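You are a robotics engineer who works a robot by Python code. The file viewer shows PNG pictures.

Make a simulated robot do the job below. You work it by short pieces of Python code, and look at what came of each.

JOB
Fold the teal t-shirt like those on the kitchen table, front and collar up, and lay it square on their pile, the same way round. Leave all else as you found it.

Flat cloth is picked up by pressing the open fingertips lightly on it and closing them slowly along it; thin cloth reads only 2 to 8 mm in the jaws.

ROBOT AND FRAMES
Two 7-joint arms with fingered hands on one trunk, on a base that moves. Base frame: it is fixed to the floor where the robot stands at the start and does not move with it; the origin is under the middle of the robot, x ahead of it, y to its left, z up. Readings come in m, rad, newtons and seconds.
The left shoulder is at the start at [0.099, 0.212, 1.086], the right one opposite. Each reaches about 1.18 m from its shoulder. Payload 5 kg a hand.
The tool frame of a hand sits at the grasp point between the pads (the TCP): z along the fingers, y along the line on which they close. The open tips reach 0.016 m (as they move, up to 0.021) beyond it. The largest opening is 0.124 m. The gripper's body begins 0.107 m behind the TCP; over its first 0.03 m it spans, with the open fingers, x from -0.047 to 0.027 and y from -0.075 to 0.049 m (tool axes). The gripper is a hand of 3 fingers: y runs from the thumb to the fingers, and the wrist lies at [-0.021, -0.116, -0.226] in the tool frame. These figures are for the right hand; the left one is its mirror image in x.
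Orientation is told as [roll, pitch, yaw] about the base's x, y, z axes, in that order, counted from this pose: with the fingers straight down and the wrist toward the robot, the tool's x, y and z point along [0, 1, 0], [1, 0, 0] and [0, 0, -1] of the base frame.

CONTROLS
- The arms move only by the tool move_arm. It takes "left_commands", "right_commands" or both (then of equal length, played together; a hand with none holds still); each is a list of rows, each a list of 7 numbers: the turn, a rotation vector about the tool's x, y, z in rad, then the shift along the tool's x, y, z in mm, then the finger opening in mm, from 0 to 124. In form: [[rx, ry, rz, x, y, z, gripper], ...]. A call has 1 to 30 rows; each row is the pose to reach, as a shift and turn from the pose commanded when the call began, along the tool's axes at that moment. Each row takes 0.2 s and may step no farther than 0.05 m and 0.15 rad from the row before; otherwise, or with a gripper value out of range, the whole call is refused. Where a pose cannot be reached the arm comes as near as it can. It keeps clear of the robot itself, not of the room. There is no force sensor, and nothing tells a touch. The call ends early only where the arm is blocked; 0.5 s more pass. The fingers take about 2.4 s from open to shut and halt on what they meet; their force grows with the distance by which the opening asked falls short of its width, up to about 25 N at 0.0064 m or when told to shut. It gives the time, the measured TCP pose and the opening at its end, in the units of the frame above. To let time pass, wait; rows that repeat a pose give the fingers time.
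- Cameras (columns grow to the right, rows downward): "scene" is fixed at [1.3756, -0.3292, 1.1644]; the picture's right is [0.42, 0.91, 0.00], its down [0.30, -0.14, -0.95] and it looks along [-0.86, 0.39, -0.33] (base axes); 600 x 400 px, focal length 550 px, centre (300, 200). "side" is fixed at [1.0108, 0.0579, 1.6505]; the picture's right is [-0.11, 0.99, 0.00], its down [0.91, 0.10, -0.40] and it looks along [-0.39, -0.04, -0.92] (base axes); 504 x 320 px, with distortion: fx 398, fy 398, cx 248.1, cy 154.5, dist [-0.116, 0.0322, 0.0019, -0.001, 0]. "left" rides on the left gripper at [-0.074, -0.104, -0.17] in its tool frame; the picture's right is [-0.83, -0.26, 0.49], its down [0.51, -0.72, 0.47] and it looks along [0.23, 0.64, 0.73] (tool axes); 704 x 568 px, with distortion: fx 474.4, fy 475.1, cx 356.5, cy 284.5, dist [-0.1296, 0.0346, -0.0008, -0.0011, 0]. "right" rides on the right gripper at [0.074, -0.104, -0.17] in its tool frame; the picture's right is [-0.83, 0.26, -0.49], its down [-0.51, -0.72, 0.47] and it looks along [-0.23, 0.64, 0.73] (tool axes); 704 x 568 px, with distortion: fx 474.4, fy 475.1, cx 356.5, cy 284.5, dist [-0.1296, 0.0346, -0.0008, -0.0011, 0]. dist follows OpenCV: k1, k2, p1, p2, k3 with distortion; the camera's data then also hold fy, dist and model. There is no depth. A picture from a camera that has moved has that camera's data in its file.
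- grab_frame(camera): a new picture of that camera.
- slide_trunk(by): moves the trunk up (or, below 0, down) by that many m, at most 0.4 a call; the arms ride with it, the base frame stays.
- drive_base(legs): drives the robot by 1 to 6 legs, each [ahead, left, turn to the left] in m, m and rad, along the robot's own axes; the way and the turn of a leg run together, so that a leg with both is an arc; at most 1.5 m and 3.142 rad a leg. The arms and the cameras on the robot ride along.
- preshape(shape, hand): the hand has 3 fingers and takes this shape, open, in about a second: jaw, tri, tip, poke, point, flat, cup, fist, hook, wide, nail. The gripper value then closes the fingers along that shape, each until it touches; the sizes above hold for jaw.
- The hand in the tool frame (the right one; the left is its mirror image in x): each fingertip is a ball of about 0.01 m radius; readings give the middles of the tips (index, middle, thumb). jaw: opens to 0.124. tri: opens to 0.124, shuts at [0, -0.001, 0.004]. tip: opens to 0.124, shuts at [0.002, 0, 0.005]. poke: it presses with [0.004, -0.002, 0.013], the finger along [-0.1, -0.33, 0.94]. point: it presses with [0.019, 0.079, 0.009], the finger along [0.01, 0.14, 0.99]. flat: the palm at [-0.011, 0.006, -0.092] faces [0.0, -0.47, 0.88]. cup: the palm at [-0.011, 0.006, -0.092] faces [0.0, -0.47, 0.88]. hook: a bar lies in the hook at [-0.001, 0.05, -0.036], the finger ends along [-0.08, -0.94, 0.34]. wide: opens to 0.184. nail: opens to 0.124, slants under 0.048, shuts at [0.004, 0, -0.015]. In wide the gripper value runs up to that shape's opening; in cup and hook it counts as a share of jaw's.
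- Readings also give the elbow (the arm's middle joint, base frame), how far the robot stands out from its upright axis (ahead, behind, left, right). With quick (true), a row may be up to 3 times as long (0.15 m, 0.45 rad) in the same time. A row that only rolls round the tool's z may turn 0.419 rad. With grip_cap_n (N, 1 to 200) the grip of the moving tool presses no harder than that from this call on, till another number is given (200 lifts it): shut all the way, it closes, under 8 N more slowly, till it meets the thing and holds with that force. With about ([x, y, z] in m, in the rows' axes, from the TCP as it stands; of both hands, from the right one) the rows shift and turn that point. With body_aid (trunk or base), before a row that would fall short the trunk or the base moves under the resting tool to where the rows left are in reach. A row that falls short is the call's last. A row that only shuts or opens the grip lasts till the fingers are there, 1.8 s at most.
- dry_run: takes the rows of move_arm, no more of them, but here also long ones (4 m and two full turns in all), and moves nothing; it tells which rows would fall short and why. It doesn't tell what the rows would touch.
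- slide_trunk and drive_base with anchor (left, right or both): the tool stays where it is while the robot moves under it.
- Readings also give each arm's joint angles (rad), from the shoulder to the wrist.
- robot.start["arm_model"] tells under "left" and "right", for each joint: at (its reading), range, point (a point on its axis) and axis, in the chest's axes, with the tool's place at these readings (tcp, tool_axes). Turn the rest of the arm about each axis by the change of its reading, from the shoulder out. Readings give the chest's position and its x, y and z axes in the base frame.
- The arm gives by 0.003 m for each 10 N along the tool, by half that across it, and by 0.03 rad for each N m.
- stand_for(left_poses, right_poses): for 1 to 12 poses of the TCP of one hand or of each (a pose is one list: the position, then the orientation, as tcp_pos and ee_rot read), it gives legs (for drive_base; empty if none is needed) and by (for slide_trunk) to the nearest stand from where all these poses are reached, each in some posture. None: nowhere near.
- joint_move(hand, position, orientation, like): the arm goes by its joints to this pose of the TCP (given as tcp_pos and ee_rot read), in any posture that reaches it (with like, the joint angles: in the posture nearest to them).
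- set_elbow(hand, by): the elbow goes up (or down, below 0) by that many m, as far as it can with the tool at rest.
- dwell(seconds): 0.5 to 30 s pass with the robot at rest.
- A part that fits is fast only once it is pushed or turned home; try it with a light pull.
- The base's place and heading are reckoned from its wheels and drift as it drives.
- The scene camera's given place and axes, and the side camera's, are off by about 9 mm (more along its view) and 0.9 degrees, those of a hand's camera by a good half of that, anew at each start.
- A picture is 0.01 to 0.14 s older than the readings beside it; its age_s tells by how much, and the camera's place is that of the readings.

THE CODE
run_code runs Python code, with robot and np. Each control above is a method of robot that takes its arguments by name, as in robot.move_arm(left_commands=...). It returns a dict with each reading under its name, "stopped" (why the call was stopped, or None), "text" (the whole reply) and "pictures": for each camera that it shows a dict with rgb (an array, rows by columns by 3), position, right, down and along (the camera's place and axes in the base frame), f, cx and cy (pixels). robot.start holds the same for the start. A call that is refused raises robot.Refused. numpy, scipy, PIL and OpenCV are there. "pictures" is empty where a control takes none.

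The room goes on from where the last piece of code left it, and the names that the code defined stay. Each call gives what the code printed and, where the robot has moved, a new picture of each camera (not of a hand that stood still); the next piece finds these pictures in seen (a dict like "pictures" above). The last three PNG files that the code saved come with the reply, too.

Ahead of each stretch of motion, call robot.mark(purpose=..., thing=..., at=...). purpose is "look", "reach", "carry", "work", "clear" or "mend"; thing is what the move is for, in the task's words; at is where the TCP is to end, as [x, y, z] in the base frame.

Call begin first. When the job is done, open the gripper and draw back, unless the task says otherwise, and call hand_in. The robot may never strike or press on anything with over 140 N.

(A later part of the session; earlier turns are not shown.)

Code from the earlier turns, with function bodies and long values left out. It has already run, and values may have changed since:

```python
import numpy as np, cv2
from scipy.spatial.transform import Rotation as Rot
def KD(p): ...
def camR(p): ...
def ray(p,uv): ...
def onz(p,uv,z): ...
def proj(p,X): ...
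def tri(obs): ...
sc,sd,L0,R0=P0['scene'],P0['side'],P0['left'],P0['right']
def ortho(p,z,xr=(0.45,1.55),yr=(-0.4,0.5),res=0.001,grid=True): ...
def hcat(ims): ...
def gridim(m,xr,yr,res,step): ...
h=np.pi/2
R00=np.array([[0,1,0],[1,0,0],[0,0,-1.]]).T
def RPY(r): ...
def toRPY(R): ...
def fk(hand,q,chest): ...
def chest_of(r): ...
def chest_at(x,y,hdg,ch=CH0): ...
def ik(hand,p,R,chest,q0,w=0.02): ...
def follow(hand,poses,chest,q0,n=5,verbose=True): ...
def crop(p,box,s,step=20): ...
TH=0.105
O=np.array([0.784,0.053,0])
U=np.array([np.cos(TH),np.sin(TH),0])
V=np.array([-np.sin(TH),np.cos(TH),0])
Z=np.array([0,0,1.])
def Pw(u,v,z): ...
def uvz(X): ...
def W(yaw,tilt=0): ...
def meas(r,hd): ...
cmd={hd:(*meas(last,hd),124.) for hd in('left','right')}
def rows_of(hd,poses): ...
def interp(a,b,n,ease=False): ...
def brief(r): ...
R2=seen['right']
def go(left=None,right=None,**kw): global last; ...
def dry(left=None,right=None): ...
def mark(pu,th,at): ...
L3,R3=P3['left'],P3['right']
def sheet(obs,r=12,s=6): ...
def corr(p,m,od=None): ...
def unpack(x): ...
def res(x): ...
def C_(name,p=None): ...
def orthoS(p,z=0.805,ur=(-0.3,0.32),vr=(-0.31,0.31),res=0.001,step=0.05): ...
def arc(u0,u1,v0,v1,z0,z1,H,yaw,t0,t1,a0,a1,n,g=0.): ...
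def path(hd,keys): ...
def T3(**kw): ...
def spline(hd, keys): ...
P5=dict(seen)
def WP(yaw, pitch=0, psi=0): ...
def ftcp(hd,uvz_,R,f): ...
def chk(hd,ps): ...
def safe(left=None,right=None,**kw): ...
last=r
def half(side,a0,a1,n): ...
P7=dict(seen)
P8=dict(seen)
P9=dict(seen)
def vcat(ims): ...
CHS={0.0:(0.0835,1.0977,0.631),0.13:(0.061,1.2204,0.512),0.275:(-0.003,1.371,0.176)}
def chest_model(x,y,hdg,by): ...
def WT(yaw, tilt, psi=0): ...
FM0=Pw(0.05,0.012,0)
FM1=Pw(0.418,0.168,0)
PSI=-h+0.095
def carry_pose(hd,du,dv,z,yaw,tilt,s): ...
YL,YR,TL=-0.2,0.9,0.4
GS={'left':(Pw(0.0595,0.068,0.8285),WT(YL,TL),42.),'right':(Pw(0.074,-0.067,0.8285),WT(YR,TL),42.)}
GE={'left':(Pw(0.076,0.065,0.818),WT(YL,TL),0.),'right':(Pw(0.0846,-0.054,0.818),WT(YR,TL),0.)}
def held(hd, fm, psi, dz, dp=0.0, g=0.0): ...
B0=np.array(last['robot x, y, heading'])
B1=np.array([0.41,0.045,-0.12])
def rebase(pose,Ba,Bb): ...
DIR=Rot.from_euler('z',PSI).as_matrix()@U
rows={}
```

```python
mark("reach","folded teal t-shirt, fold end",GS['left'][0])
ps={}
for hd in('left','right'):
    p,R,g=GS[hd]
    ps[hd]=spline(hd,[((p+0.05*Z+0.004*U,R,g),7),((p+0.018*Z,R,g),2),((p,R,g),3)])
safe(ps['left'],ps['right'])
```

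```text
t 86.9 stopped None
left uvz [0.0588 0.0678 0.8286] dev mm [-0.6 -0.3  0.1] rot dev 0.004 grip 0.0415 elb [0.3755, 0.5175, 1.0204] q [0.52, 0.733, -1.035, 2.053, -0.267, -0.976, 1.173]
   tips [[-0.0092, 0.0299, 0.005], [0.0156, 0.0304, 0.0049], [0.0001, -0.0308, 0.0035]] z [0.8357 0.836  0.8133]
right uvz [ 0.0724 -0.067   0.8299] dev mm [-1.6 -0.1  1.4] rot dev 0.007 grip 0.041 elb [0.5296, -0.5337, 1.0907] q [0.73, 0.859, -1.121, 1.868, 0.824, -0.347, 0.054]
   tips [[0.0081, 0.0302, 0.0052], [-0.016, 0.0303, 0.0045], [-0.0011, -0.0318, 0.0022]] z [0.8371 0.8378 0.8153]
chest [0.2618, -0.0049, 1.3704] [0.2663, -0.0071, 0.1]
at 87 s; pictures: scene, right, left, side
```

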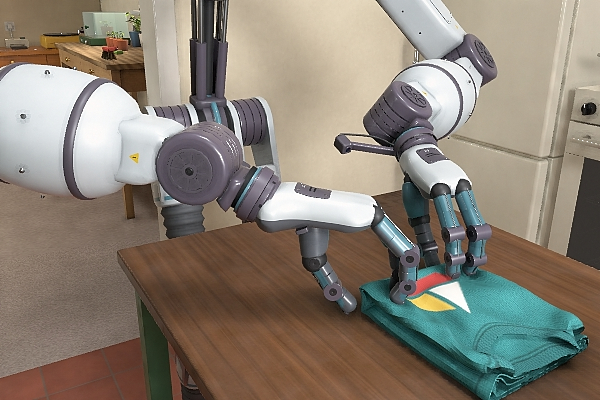

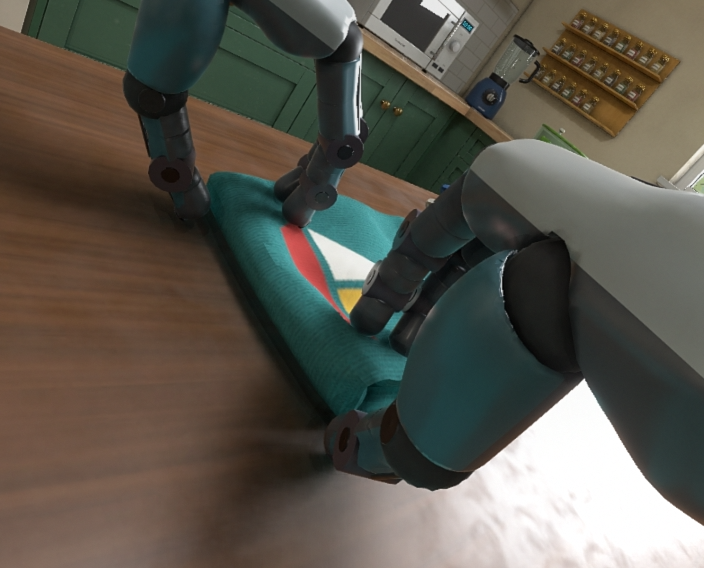

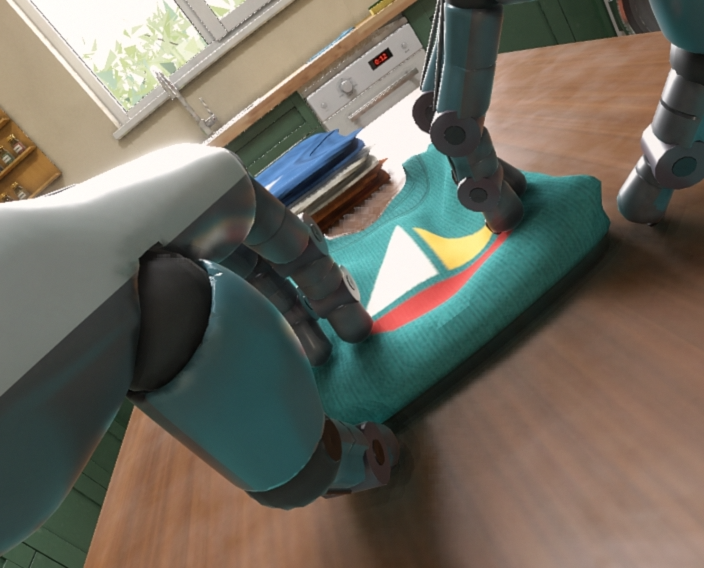

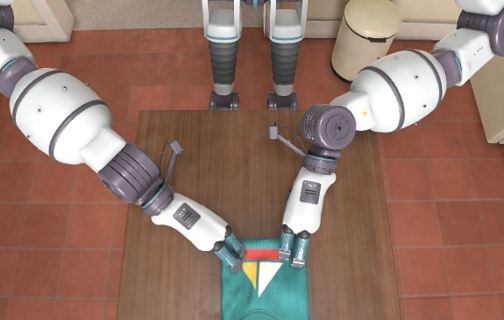

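```python
mark("work","folded teal t-shirt, grip the fold",GE['left'][0])
GE['left']=(GE['left'][0]+0.0005*Z,)+GE['left'][1:]; GE['right']=(GE['right'][0]+0.001*Z,)+GE['right'][1:]
pl=interp(cmd['left'],GE['left'],9); pr=interp(cmd['right'],GE['right'],9)
safe(pl+pl[-1:],pr+pr[-1:])
```

```text
t 89.3 stopped None
left uvz [0.0761 0.0648 0.8193] dev mm [ 0.1 -0.2  0.8] rot dev 0.010 grip 0.0104 elb [0.3798, 0.5082, 1.0143] q [0.532, 0.709, -1.03, 2.002, -0.265, -0.946, 1.168]
   tips [[-0.0084, 0.0153, 0.0053], [0.0158, 0.013, 0.0039], [-0.0022, -0.0075, 0.0019]] z [0.8205 0.8209 0.8146]
right uvz [ 0.0833 -0.0529  0.8207] dev mm [-1.4  0.9  1.7] rot dev 0.007 grip 0.0092 elb [0.5368, -0.5192, 1.0815] q [0.74, 0.82, -1.129, 1.826, 0.824, -0.346, 0.045]
   tips [[0.0092, 0.0143, 0.0044], [-0.0152, 0.0118, 0.0037], [0.0012, -0.0083, 0.0003]] z [0.8223 0.822  0.8171]
chest [0.2617, -0.0055, 1.3709] [0.2663, -0.0071, 0.1]
at 89 s; pictures: scene, right, left, side
```

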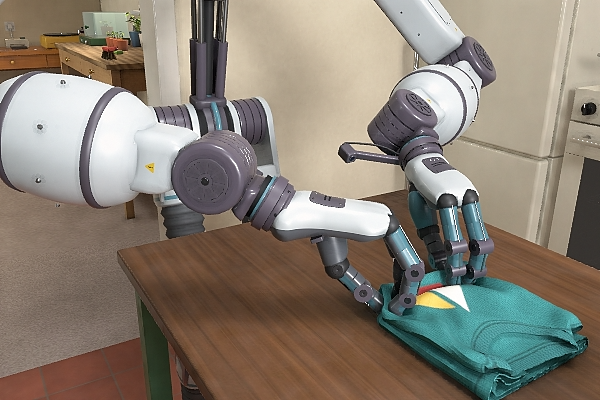

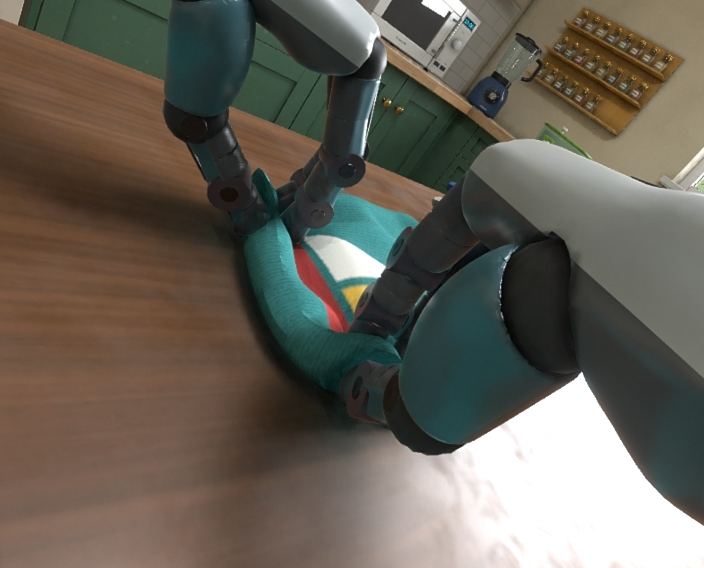

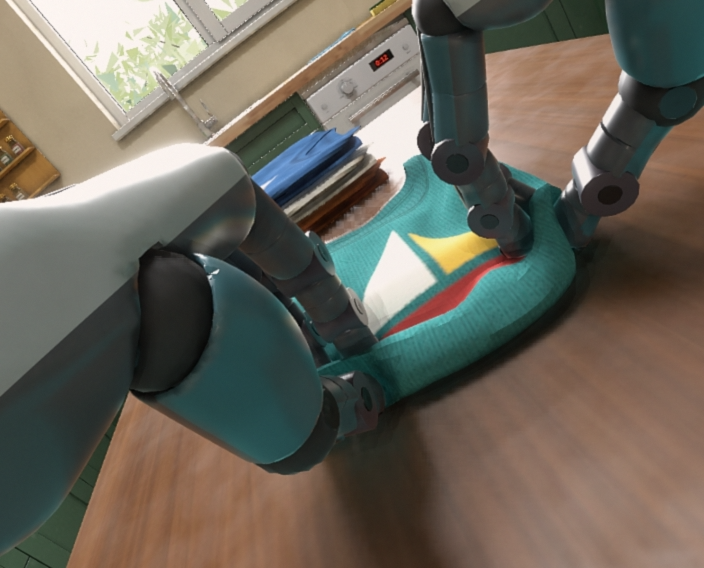

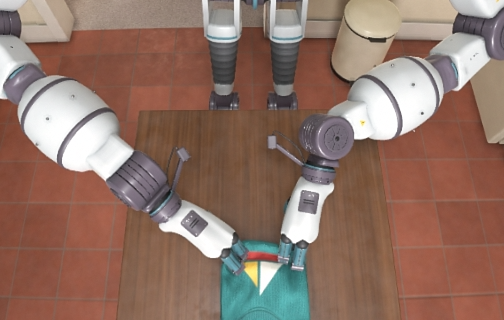

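```python
def both(keys,**kw):
    return [spline(hd,[(held(hd,*k),n) for k,n in keys]) for hd in('left','right')]
mark("carry","folded teal t-shirt",held('left',FM0+0.06*U,0,0.2)[0])
pl,pr=both([((FM0+0.005*U,0,0.04),3),((FM0+0.03*U,0,0.12),3),((FM0+0.06*U,0,0.2),4)])
safe(pl,pr)
```

```text
t 91.8 stopped None
left uvz [0.1354 0.066  1.0179] dev mm [-0.7  0.9 -0.6] rot dev 0.005 grip 0.0098 elb [0.4793, 0.5267, 1.0799] q [0.824, 0.728, -0.948, 2.162, 0.131, -1.201, 0.986]
   tips [[-0.009, 0.0144, 0.0044], [0.0153, 0.0128, 0.0039], [-0.0022, -0.0075, 0.0019]] z [1.0195 1.0194 1.0132]
right uvz [ 0.1435 -0.0546  1.0182] dev mm [-1.1 -0.8 -0.8] rot dev 0.004 grip 0.0068 elb [0.5976, -0.5276, 1.1595] q [1.021, 0.866, -1.068, 1.953, 1.054, -0.607, 0.086]
   tips [[0.0092, 0.0143, 0.0044], [-0.0141, 0.0106, 0.0024], [0.0011, -0.0092, 0.0023]] z [1.0198 1.0201 1.0125]
chest [0.2628, -0.0058, 1.3704] [0.2663, -0.0071, 0.1]
at 92 s; pictures: scene, right, left, side
```

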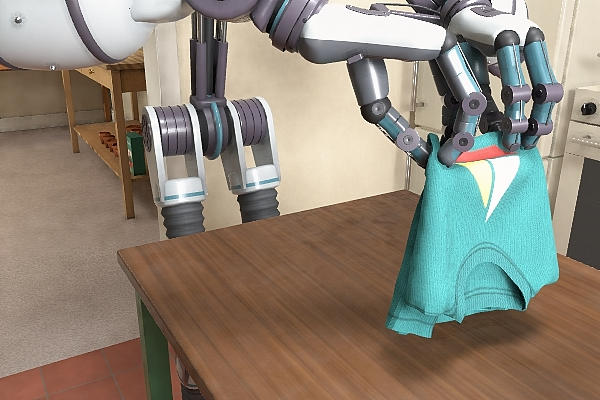

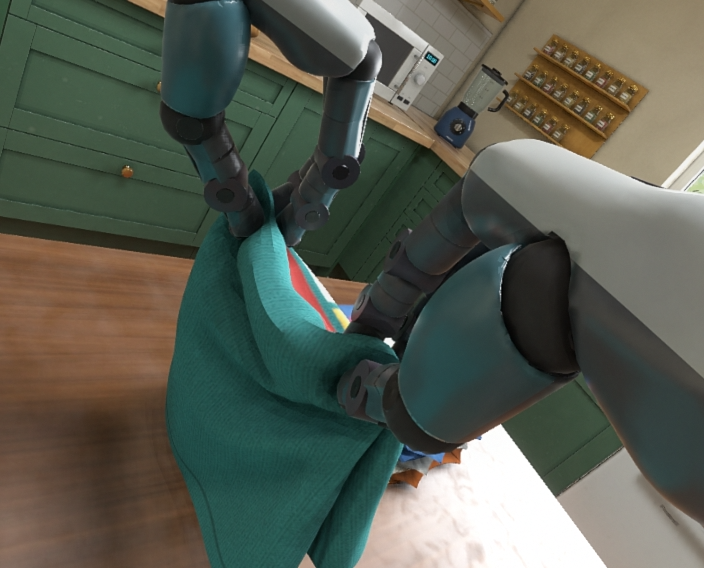

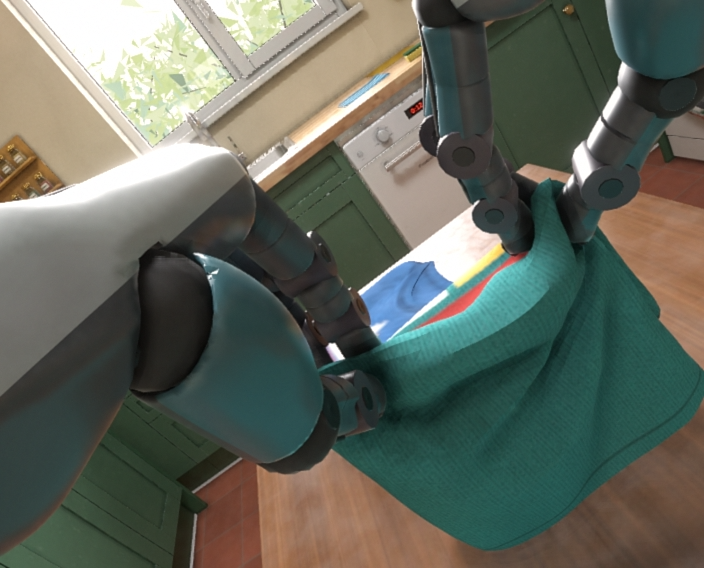

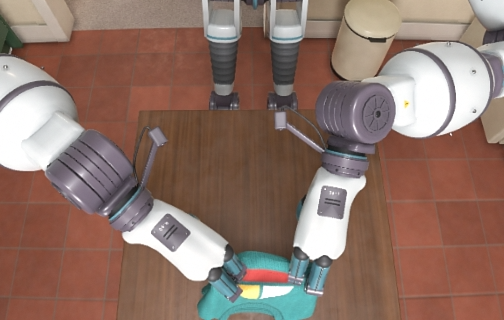

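```python
P10=dict(seen)
crop(seen['scene'],(370,110,580,360),4).save('a.png')
print('hem R corner',T3(scene=(388,326),left=(703,385)))
print('hem L',T3(left=(492,549),right=(167,410)))
print('boat tip',T3(scene=(486,222),side=(260,298)))
for n,uv,pl_ in[('hemRb',(430,337),0),('shoulderR',(425,312),0),('colR',(460,322),0),('colL',(524,309),0),('shL',(558,278),0)]:
    o,d=ray(C_('scene'),uv)
    for v in({'hemRb':[-0.08,-0.06],'shoulderR':[-0.09],'colR':[-0.05],'colL':[0.04],'shL':[0.09]}[n]):
        s=(v-(o-O)@V)/(d@V); print(n,uvz(o+s*d))
```

```text
hem R corner (array([ 0.1511, -0.1028,  0.8416]), [0.0001, 0.0001])
hem L (array([0.1629, 0.0753, 0.8087]), [0.0038, 0.0038])
boat tip (array([0.1747, 0.001 , 0.947 ]), [0.0003, 0.0003])
hemRb [ 0.1901 -0.08    0.843 ]
hemRb [ 0.1708 -0.06    0.825 ]
shoulderR [ 0.1899 -0.09    0.8751]
colR [ 0.2    -0.05    0.8565]
colL [0.2073 0.04   0.8483]
shL [0.2084 0.09   0.8734]
at 92 s; pictures: a.png
```

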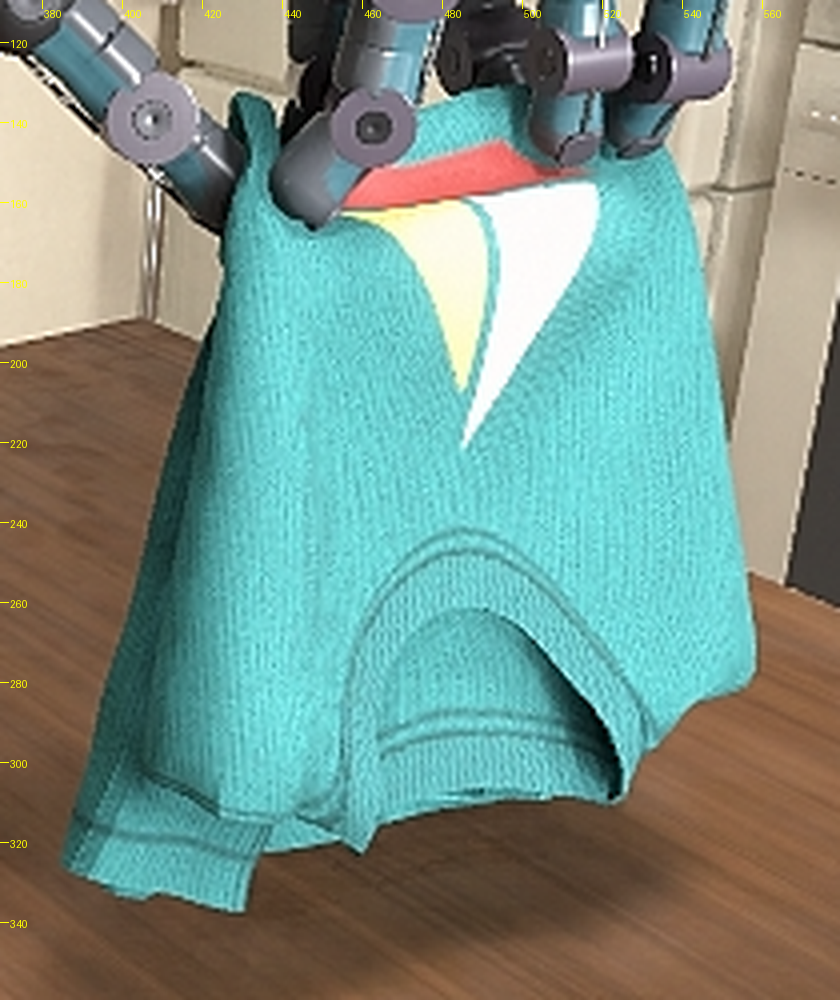

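```python
P_old=dict(P7=P7,P8=P8,P9=P9)
def fm_rebased(fm):
    return rebase((np.r_[fm[:2],0],np.eye(3),0),B1,B0)[0]
fmH=fm_rebased(FM1+0.17*DIR); psH=PSI+(B0[2]-B1[2]); fmA=FM0+0.06*U
mark("carry","folded teal t-shirt",held('left',FM1+0.17*DIR,PSI,0.26)[0])
pl,pr=both([((fmA+(fmH-fmA)*0.15,psH*0.15,0.25),4),((fmA+(fmH-fmA)*0.6,psH*0.6,0.26),6),((fmA+(fmH-fmA)*0.93,psH*0.93,0.26),5),((fmH,psH,0.26),3)])
r=safe(pl,pr)
if r is not None and not r['stopped']:
    Bn=np.array(r['robot x, y, heading']); dxy=Rot.from_euler('z',-Bn[2]).as_matrix()[:2,:2]@(B1[:2]-Bn[:2]); dth=B1[2]-Bn[2]
    Aarc=np.array([[np.sin(dth),np.cos(dth)-1],[1-np.cos(dth),np.sin(dth)]])/dth
    leg=np.linalg.solve(Aarc,dxy); print('leg',leg,dth,'chord',dxy)
```

```text
t 96.0 stopped None
left uvz [0.3324 0.1287 1.0795] dev mm [ 0.8 -1.8  1. ] rot dev 0.008 grip 0.0068 elb [0.6376, 0.4592, 1.2155] q [1.335, 0.525, -0.955, 0.946, 2.04, -1.276, -1.285]
   tips [[-0.0081, 0.0146, 0.0046], [0.0146, 0.0109, 0.004], [-0.004, -0.0076, 0.0011]] z [1.081  1.0802 1.0755]
right uvz [0.2207 0.0852 1.0812] dev mm [-0.6 -0.4  2.2] rot dev 0.009 grip 0.0057 elb [0.6823, -0.2027, 1.0726] q [1.038, 0.122, -1.016, 1.735, -0.232, -1.805, 1.192]
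   tips [[0.0087, 0.0124, 0.0054], [-0.0149, 0.0112, 0.0042], [-0.0009, -0.009, 0.0021]] z [1.0812 1.0816 1.0757]
chest [0.263, -0.0058, 1.3705] [0.2663, -0.0071, 0.1]
leg [0.1435 0.0536] -0.22 chord [0.1482 0.0375]
at 96 s; pictures: scene, right, left, side
```

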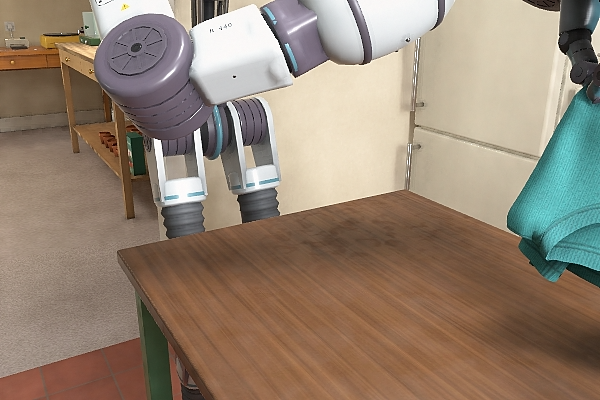

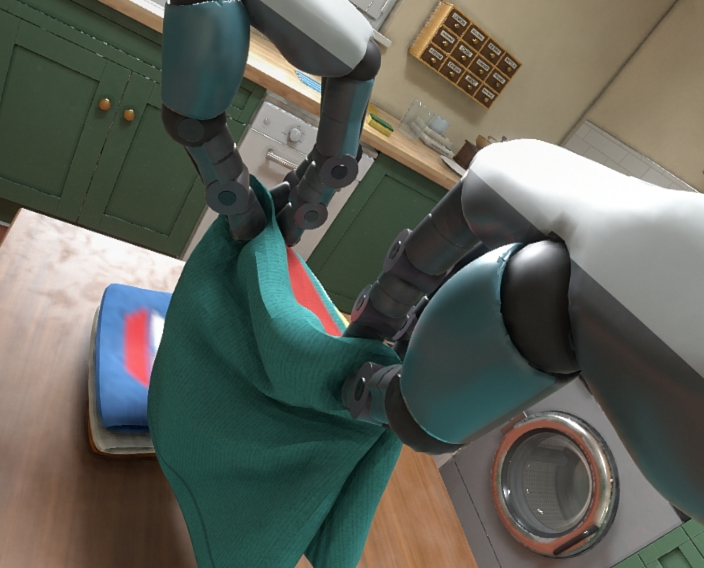

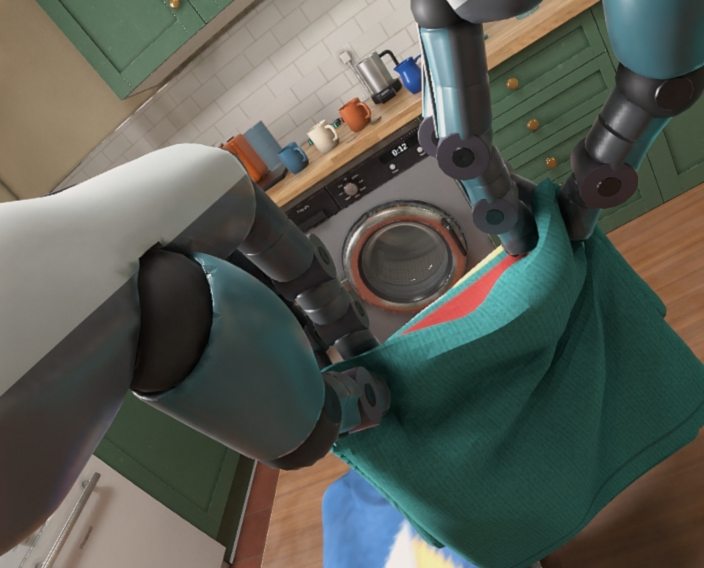

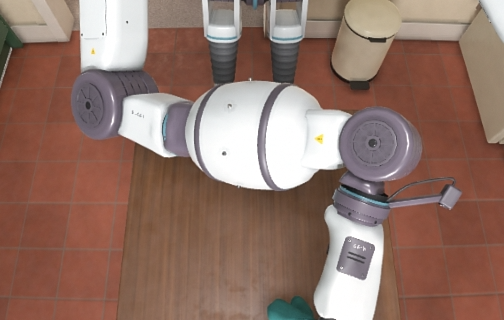

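```python
Bb=np.array(last['robot x, y, heading'])
r=robot.drive_base(legs=[[0.143,0.052,-0.22]]); last=r
Ba=np.array(r['robot x, y, heading'])
for hd in('left','right'): cmd[hd]=rebase(cmd[hd],Bb,Ba)
brief(r)
```

```text
t 102.9 stopped stopped in leg 1: the robot was blocked (the scanner: something stands in the base's way); the commanded pose is now the measured one
left uvz [0.4399 0.0248 1.0797] dev mm [-1.1 -3.   1.2] rot dev 0.010 grip 0.0068 elb [0.8, 0.437, 1.2181] q [1.337, 0.527, -0.956, 0.948, 2.039, -1.276, -1.281]
   tips [[-0.0081, 0.0146, 0.0046], [0.0153, 0.0101, 0.0042], [-0.004, -0.0076, 0.0011]] z [1.0812 1.0799 1.0757]
right uvz [ 0.3237 -0.0015  1.0814] dev mm [-1.5 -1.6  2.4] rot dev 0.010 grip 0.0056 elb [0.7431, -0.2281, 1.0697] q [1.038, 0.122, -1.016, 1.737, -0.232, -1.805, 1.192]
   tips [[0.0087, 0.0124, 0.0054], [-0.0149, 0.0112, 0.0042], [-0.0009, -0.009, 0.0021]] z [1.0814 1.0818 1.0759]
chest [0.3586, 0.0327, 1.3719] [0.3616, 0.0309, -0.052]
at 103 s; pictures: scene, right, left, side
```

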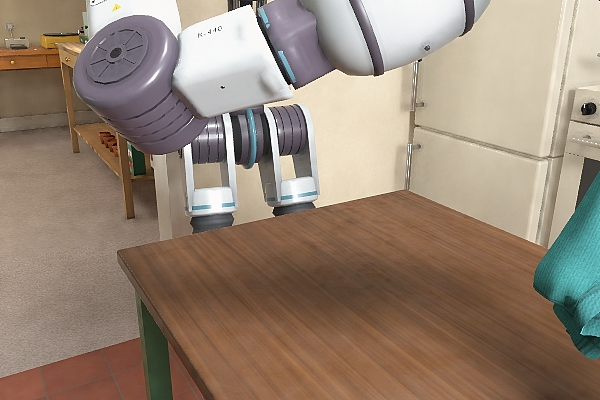

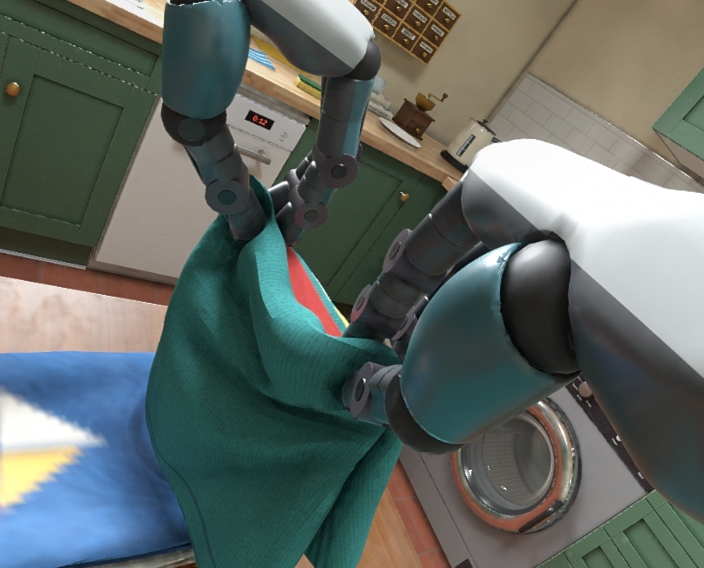

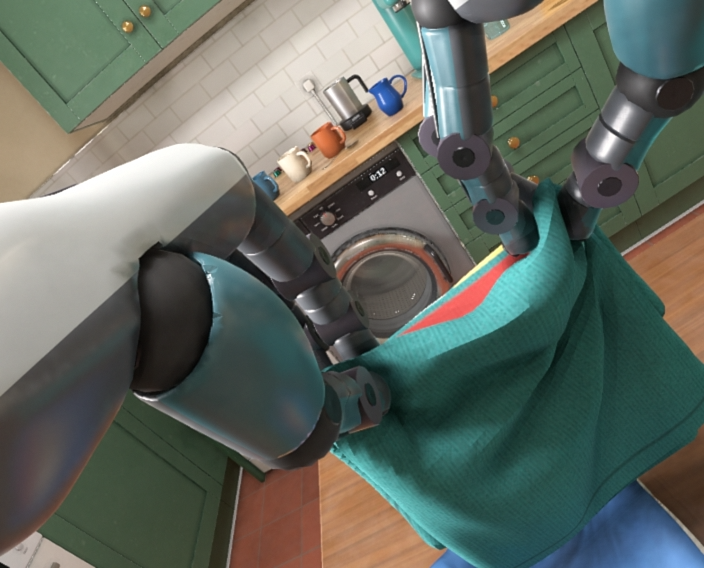

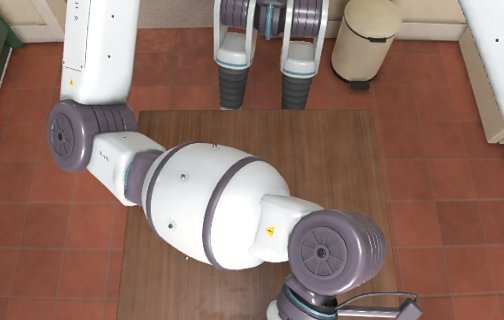

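```python
for hd in('left','right'): cmd[hd]=(*meas(last,hd),0.)
P11=dict(seen)
kw=dict(ur=(0.28,0.68),vr=(-0.2,0.24),res=0.0007)
hcat([orthoS(C_('right'),z=0.859,**kw),orthoS(C_('left'),z=0.859,**kw),orthoS(C_('right',P7['right']),z=0.859,**kw)]).save('b.png')
print('pile boat tip now',uvz(onz(C_('right'),(108,441),0.8605)))
print('table far edge',uvz(onz(C_('right'),(0,277),0.8)),uvz(onz(C_('right'),(165,305),0.8)),uvz(onz(C_('left'),(319,500),0.8)),uvz(onz(C_('left'),(321,565),0.8)))
LD=[((0.18,0.245),4),((0.16,0.212),2),((0.115,0.185),2),((0.07,0.145),3),((0.035,0.107),3),((0.012,0.077),2),((0.0,0.064),2)]
def laydown(fm1,psi,LD=LD):
    D=Rot.from_euler('z',psi).as_matrix()@U
    return both([((fm1+d*D,psi,z),n) for (d,z),n in LD])
pl,pr=laydown(FM1,PSI); dry(pl,pr)
for hd,ps in(('left',pl),('right',pr)):
    for tb in(0.275,0.2):
        follow(hd,[(ps[i][0],ps[i][1]) for i in(3,10,17)],chest_model(*last['robot x, y, heading'],tb),last[hd+'_joint angles'],n=3)
```

```text
pile boat tip now [0.4287 0.0508 0.8605]
table far edge [0.66   0.1417 0.8   ] [ 0.6648 -0.0407  0.8   ] [ 0.6625 -0.1936  0.8   ] [ 0.6616 -0.1076  0.8   ]
left hand would fall short: row 10, 11, 12, 13, 14, 15, 16, 17, 18 (row 10: the arm is stretched; short by 0.011 m and 0.0 rad; the last pose is in reach with the trunk moved by -0.15 m; with body_aid the robot looks for a place from which the rows are in reach)
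left fingertips at the last pose, as now bent (base frame): [[1.233, 0.236, 0.883], [1.256, 0.24, 0.882], [1.237, 0.257, 0.877]]
right fingertips at the last pose, as now bent (base frame): [[1.142, 0.219, 0.883], [1.129, 0.198, 0.883], [1.118, 0.219, 0.877]]
left [1.27 0.07 1.06] q [ 1.5   0.22 -0.97  0.35  2.03 -1.43 -1.55] err 0.000 0.00 elb [0.86 0.29 1.27] wr [1.3  0.27 1.23]
left [1.25 0.18 0.96] q [ 1.43  0.26 -0.96  0.16  2.05 -1.52 -1.8 ] err 0.002 0.01 elb [0.85 0.31 1.24] wr [1.27 0.37 1.13]
left [1.24 0.25 0.88] q [ 1.34  0.32 -0.93  0.16  2.04 -1.48 -1.92] err 0.011 0.07 elb [0.83 0.34 1.2 ] wr [1.23 0.44 1.05]
left [1.27 0.07 1.06] q [ 1.65  0.41 -0.94  0.82  2.01 -1.37 -1.26] err 0.000 0.00 elb [0.87 0.38 1.17] wr [1.3  0.27 1.23]
left [1.25 0.18 0.96] q [ 1.52  0.53 -0.91  0.81  2.04 -1.42 -1.43] err 0.000 0.00 elb [0.84 0.43 1.13] wr [1.27 0.37 1.13]
left [1.24 0.25 0.88] q [ 1.46  0.55 -0.9   0.68  2.06 -1.47 -1.61] err 0.000 0.00 elb [0.82 0.44 1.1 ] wr [1.26 0.44 1.04]
right [1.16 0.04 1.06] q [ 1.06  0.14 -0.98  1.61 -0.22 -1.72  1.21] err 0.000 0.00 elb [ 0.75 -0.24  1.08] wr [0.98 0.11 1.23]
right [1.14 0.15 0.96] q [ 0.99 -0.03 -1.1   1.4  -0.34 -1.67  1.36] err 0.000 0.00 elb [ 0.73 -0.16  1.05] wr [0.96 0.22 1.13]
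right [1.12 0.22 0.88] q [ 0.95 -0.16 -1.17  1.17 -0.4  -1.58  1.49] err 0.000 0.00 elb [ 0.71 -0.09  1.04] wr [0.94 0.29 1.05]
right [1.16 0.04 1.06] q [ 1.29  0.12 -0.91  1.75 -0.23 -1.88  1.09] err 0.000 0.00 elb [ 0.79 -0.23  1.01] wr [0.98 0.11 1.23]
right [1.14 0.15 0.96] q [ 1.21 -0.03 -1.05  1.58 -0.35 -1.83  1.25] err 0.000 0.00 elb [ 0.77 -0.16  0.98] wr [0.96 0.22 1.13]
right [1.12 0.22 0.88] q [ 1.15 -0.14 -1.13  1.39 -0.42 -1.75  1.37] err 0.000 0.00 elb [ 0.75 -0.1   0.96] wr [0.94 0.29 1.05]
at 103 s; pictures: scene, side, b.png
```

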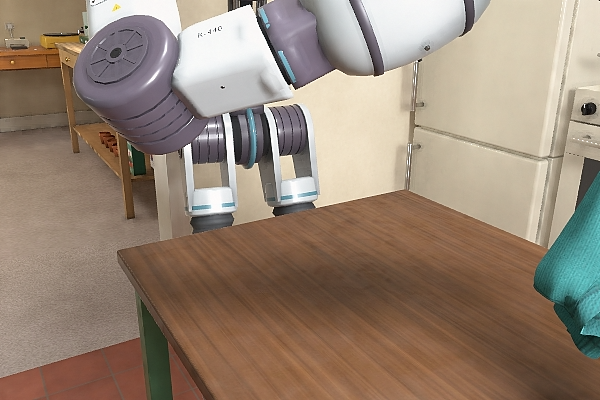

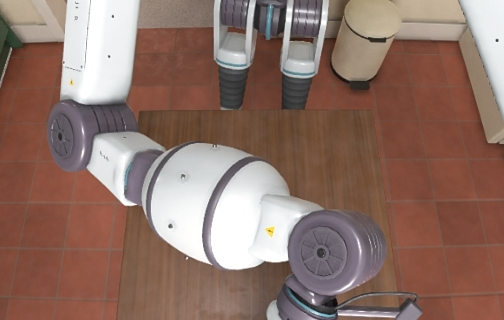

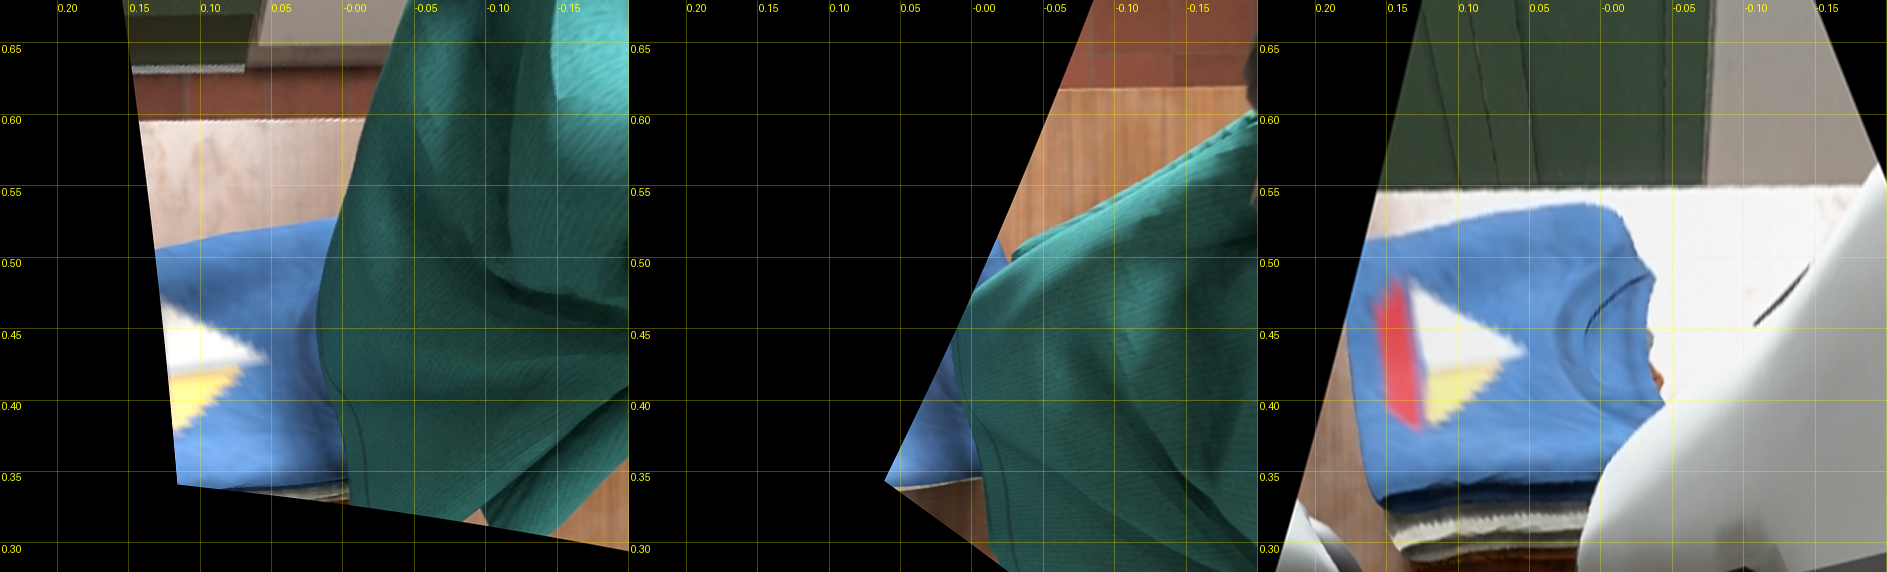

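```python
r=robot.slide_trunk(by=-0.09,anchor='both'); last=r; brief(r)
hcat([crop(P11['right'],(130,400,330,568),4),crop(P11['left'],(430,340,704,568),4)]).save('a.png')
```

```text
t 105.0 stopped None
left uvz [0.4423 0.0253 1.0811] dev mm [2.3 0.7 1.4] rot dev 0.001 grip 0.0068 elb [0.8323, 0.4856, 1.1365] q [1.607, 0.641, -0.888, 1.227, 2.005, -1.283, -1.051]
   tips [[-0.0081, 0.0146, 0.0046], [0.0153, 0.0101, 0.0042], [-0.004, -0.0076, 0.0011]] z [1.0826 1.0814 1.0771]
right uvz [ 0.3251 -0.0027  1.0824] dev mm [ 1.5 -1.   1. ] rot dev 0.002 grip 0.0056 elb [0.8064, -0.2052, 0.9884] q [1.335, 0.065, -0.929, 1.892, -0.257, -2.002, 1.045]
   tips [[0.0087, 0.0124, 0.0054], [-0.0149, 0.0112, 0.0042], [-0.0009, -0.009, 0.0021]] z [1.0824 1.0829 1.0769]
chest [0.4105, 0.0295, 1.2776] [0.3616, 0.0309, -0.052]
at 105 s; pictures: scene, side, a.png
```

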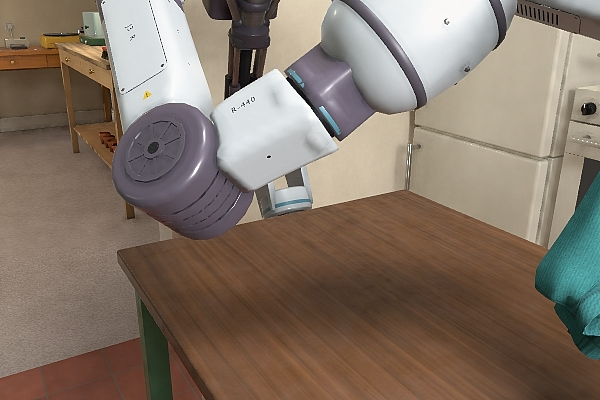

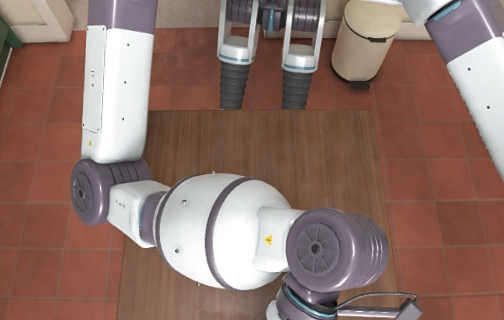

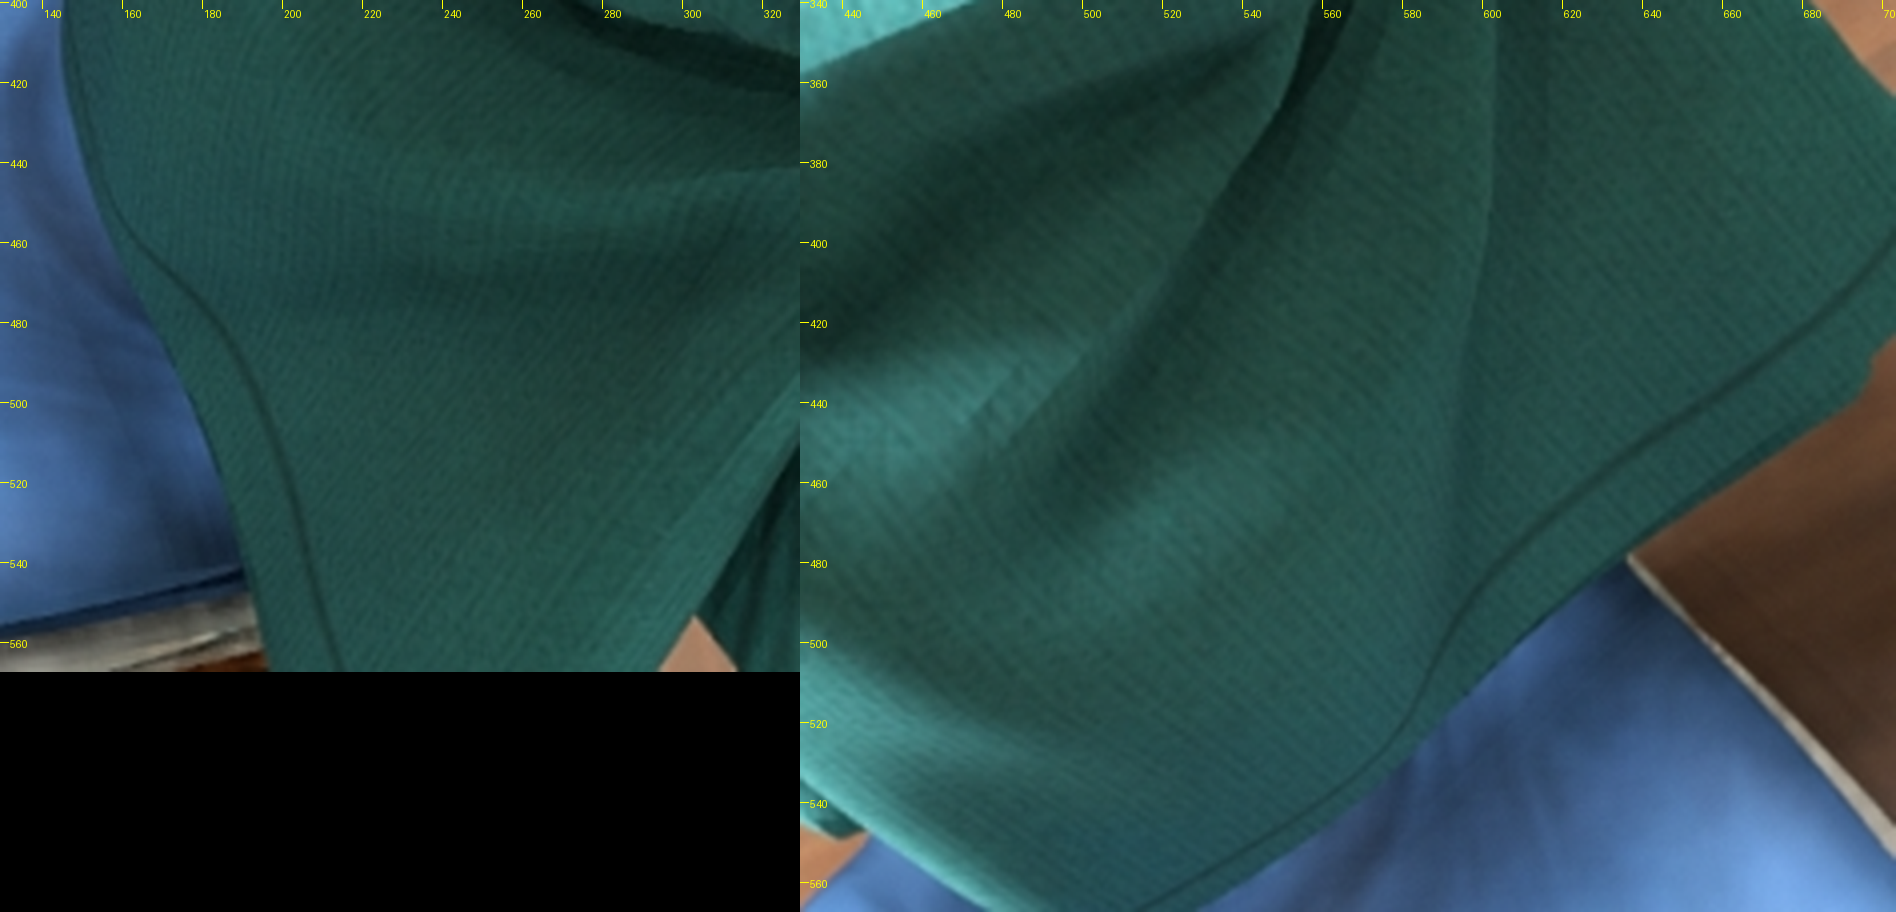

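```python
cl,cr=C_('left',P11['left']),C_('right',P11['right'])
Ls=np.array([(514,567),(540,553),(562,539),(576,526),(585,511),(594,494),(606,480),(630,460),(660,438),(685,418),(702,399)],float)
Rs=np.array([(146,400),(150,425),(155,445),(162,458),(175,470),(186,483),(195,500),(202,520),(208,545),(215,567)],float)
tt=np.linspace(0,len(Ls)-1,200); Lf=np.c_[np.interp(tt,range(len(Ls)),Ls[:,0]),np.interp(tt,range(len(Ls)),Ls[:,1])]
mid=(cmd['left'][0]+cmd['right'][0])/2; psn=toRPY(cmd['left'][1]@GE['left'][1].T@R00)[2]; A=Rot.from_euler('z',psn).as_matrix()
print('psi now',psn,'target',PSI)
for uv in Rs:
    c=[tri([(cr,uv),(cl,l)]) for l in Lf]; i=int(np.argmin([e[0] for _,e in c])); d=c[i][0]-mid
    print(uv,Lf[i].round(),c[i][1],'fwd %.3f left %.3f z %.3f'%(d@A@U,d@A@V,c[i][0][2]))
pl,pr=laydown(FM1,PSI); dry(pl,pr)
for hd,ps in(('left',pl),('right',pr)):
    follow(hd,[(ps[i][0],ps[i][1]) for i in(3,10,17)],chest_of(last),last[hd+'_joint angles'],n=3)
```

```text
psi now -1.4084969012787774 target -1.4757963267948966
[146. 400.] [518. 565.] [0.0, 0.0] fwd -0.013 left 0.059 z 0.903
[150. 425.] [552. 545.] [0.0, 0.0] fwd -0.018 left 0.034 z 0.907
[155. 445.] [562. 539.] [0.0007, 0.0007] fwd -0.009 left 0.028 z 0.890
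[162. 458.] [561. 540.] [0.0004, 0.0004] fwd 0.005 left 0.029 z 0.866
[175. 470.] [528. 559.] [0.0, 0.0] fwd 0.064 left 0.066 z 0.765
[186. 483.] [596. 492.] [0.0, 0.0] fwd 0.003 left -0.007 z 0.892
[195. 500.] [602. 485.] [0.0, 0.0] fwd 0.013 left -0.015 z 0.877
[202. 520.] [592. 497.] [0.0, 0.0] fwd 0.045 left -0.010 z 0.818
[208. 545.] [538. 554.] [0.0, 0.0] fwd 0.252 left 0.085 z 0.428
[215. 567.] [554. 544.] [0.0001, 0.0001] fwd 0.266 left 0.054 z 0.400
every row is in reach
left fingertips at the last pose, as now bent (base frame): [[1.233, 0.236, 0.883], [1.256, 0.24, 0.882], [1.237, 0.257, 0.877]]
right fingertips at the last pose, as now bent (base frame): [[1.142, 0.219, 0.883], [1.129, 0.198, 0.883], [1.118, 0.219, 0.877]]
left [1.27 0.07 1.06] q [ 1.69  0.44 -0.92  0.91  1.99 -1.37 -1.2 ] err 0.000 0.00 elb [0.88 0.4  1.15] wr [1.3  0.27 1.23]
left [1.25 0.18 0.96] q [ 1.55  0.56 -0.89  0.91  2.03 -1.4  -1.37] err 0.000 0.00 elb [0.84 0.45 1.11] wr [1.27 0.37 1.13]
left [1.24 0.25 0.88] q [ 1.48  0.59 -0.88  0.8   2.05 -1.45 -1.55] err 0.000 0.00 elb [0.82 0.47 1.08] wr [1.26 0.44 1.04]
right [1.16 0.04 1.06] q [ 1.34  0.11 -0.89  1.79 -0.25 -1.92  1.06] err 0.000 0.00 elb [ 0.81 -0.23  0.99] wr [0.98 0.11 1.23]
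right [1.14 0.15 0.96] q [ 1.25 -0.03 -1.03  1.63 -0.36 -1.87  1.22] err 0.000 0.00 elb [ 0.78 -0.15  0.96] wr [0.96 0.22 1.13]
right [1.12 0.22 0.88] q [ 1.19 -0.13 -1.12  1.45 -0.43 -1.79  1.35] err 0.000 0.00 elb [ 0.76 -0.1   0.94] wr [0.94 0.29 1.05]
at 106 s; pictures: scene, side
```

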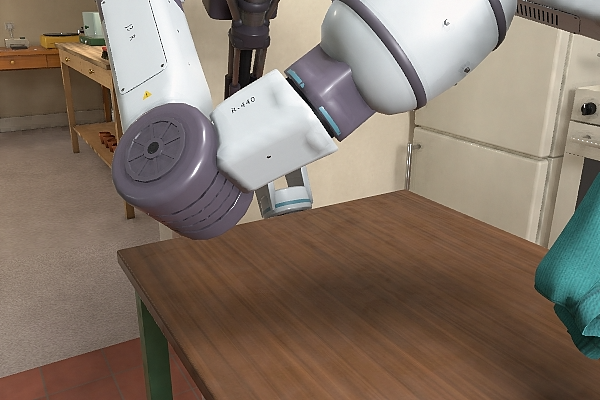

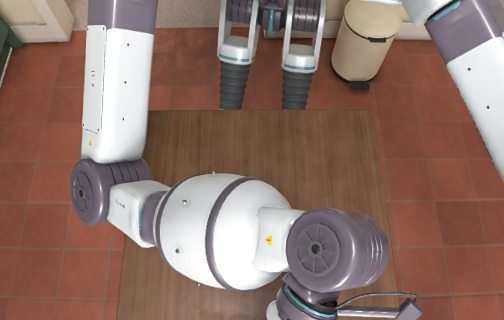

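```python
LD=[((0.192,0.252),4),((0.188,0.221),2),((0.155,0.207),2),((0.11,0.184),2),((0.068,0.146),3),((0.033,0.106),3),((0.01,0.076),2),((0.0,0.065),2)]
pl,pr=laydown(FM1,PSI,LD); PLD,PRD=pl,pr
mark("carry","folded teal t-shirt, onto the pile",pl[-1][0])
safe(pl[:13],pr[:13])
```

```text
t 109.2 stopped None
left uvz [0.481  0.0813 0.9646] dev mm [1.1 2.  0.1] rot dev 0.005 grip 0.0063 elb [0.839, 0.4484, 1.1097] q [1.56, 0.557, -0.89, 0.888, 2.032, -1.415, -1.382]
   tips [[-0.0081, 0.0146, 0.0046], [0.0153, 0.01, 0.0041], [-0.004, -0.0076, 0.0011]] z [0.966  0.9646 0.9607]
right uvz [0.3626 0.0601 0.9665] dev mm [0.5 0.6 1.5] rot dev 0.005 grip 0.0056 elb [0.7881, -0.1586, 0.967] q [1.274, -0.026, -1.051, 1.623, -0.337, -1.873, 1.241]
   tips [[0.0087, 0.0124, 0.0054], [-0.0149, 0.0112, 0.0042], [-0.0009, -0.009, 0.0021]] z [0.9664 0.9669 0.9611]
chest [0.4095, 0.03, 1.2776] [0.3616, 0.0309, -0.052]
at 109 s; pictures: scene, right, left, side
```

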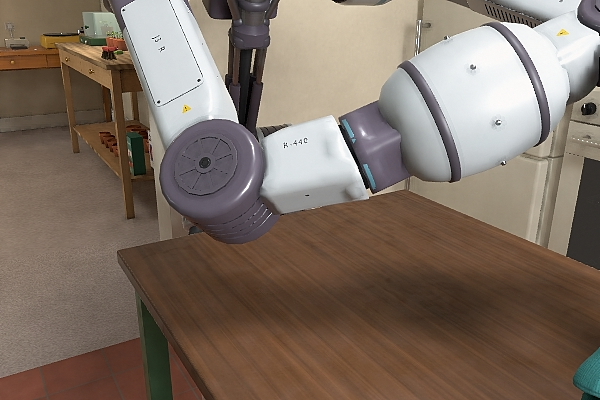

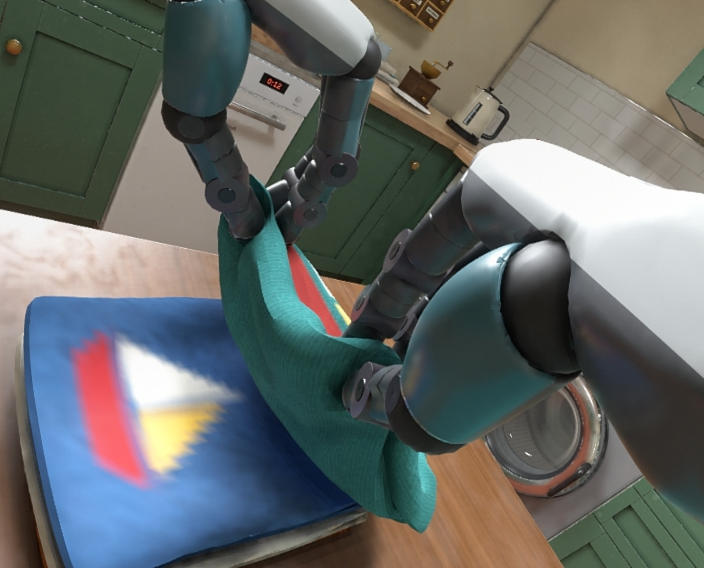

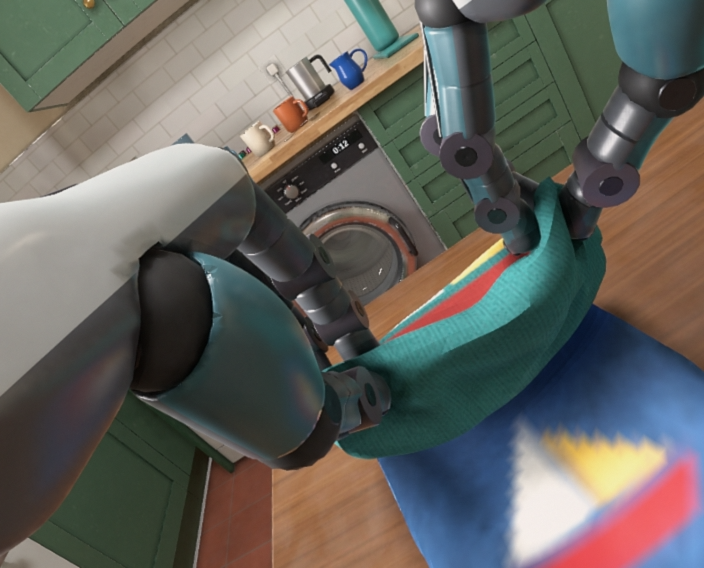

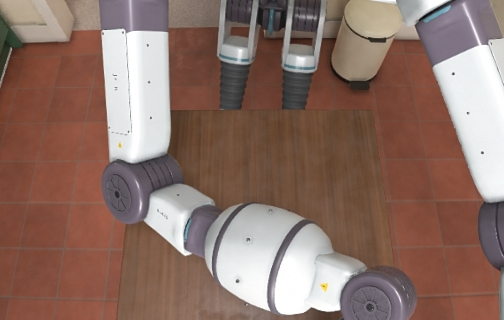

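```python
P12=dict(seen)
kw=dict(ur=(0.26,0.60),vr=(-0.16,0.22),res=0.0006)
hcat([orthoS(C_('right'),z=0.859,**kw),orthoS(C_('left'),z=0.859,**kw)]).save('b.png')
print('boat tip',uvz(onz(C_('right'),(246,397),0.8605)),T3(right=(246,397),left=(517,415)))
print('hull',T3(right=(146,488),left=(695,452)))
print('teal corner',T3(right=(424,533),scene=(573,378)),T3(right=(436,495),scene=(573,378)))
for z in(0.85,0.87,0.89): print(z,uvz(onz(C_('right'),(424,533),z)),uvz(onz(C_('left'),(378,458),z)),uvz(onz(C_('left'),(338,443),z)))
```

```text
boat tip [0.4272 0.0539 0.8605] (array([0.4273, 0.0537, 0.8606]), [0.0003, 0.0003])
hull (array([0.3699, 0.1286, 0.8626]), [0.0001, 0.0001])
teal corner (array([ 0.3164, -0.0398,  0.8634]), [0.0017, 0.0017]) (array([ 0.3306, -0.0564,  0.8764]), [0.0029, 0.0029])
0.85 [ 0.3182 -0.0563  0.85  ] [0.5235 0.0131 0.85  ] [ 0.5529 -0.0225  0.85  ]
0.87 [ 0.3133 -0.0331  0.87  ] [0.5151 0.0336 0.87  ] [0.5419 0.0011 0.87  ]
0.89 [ 0.3084 -0.01    0.89  ] [0.5066 0.0541 0.89  ] [0.531  0.0247 0.89  ]
at 109 s; pictures: b.png
```

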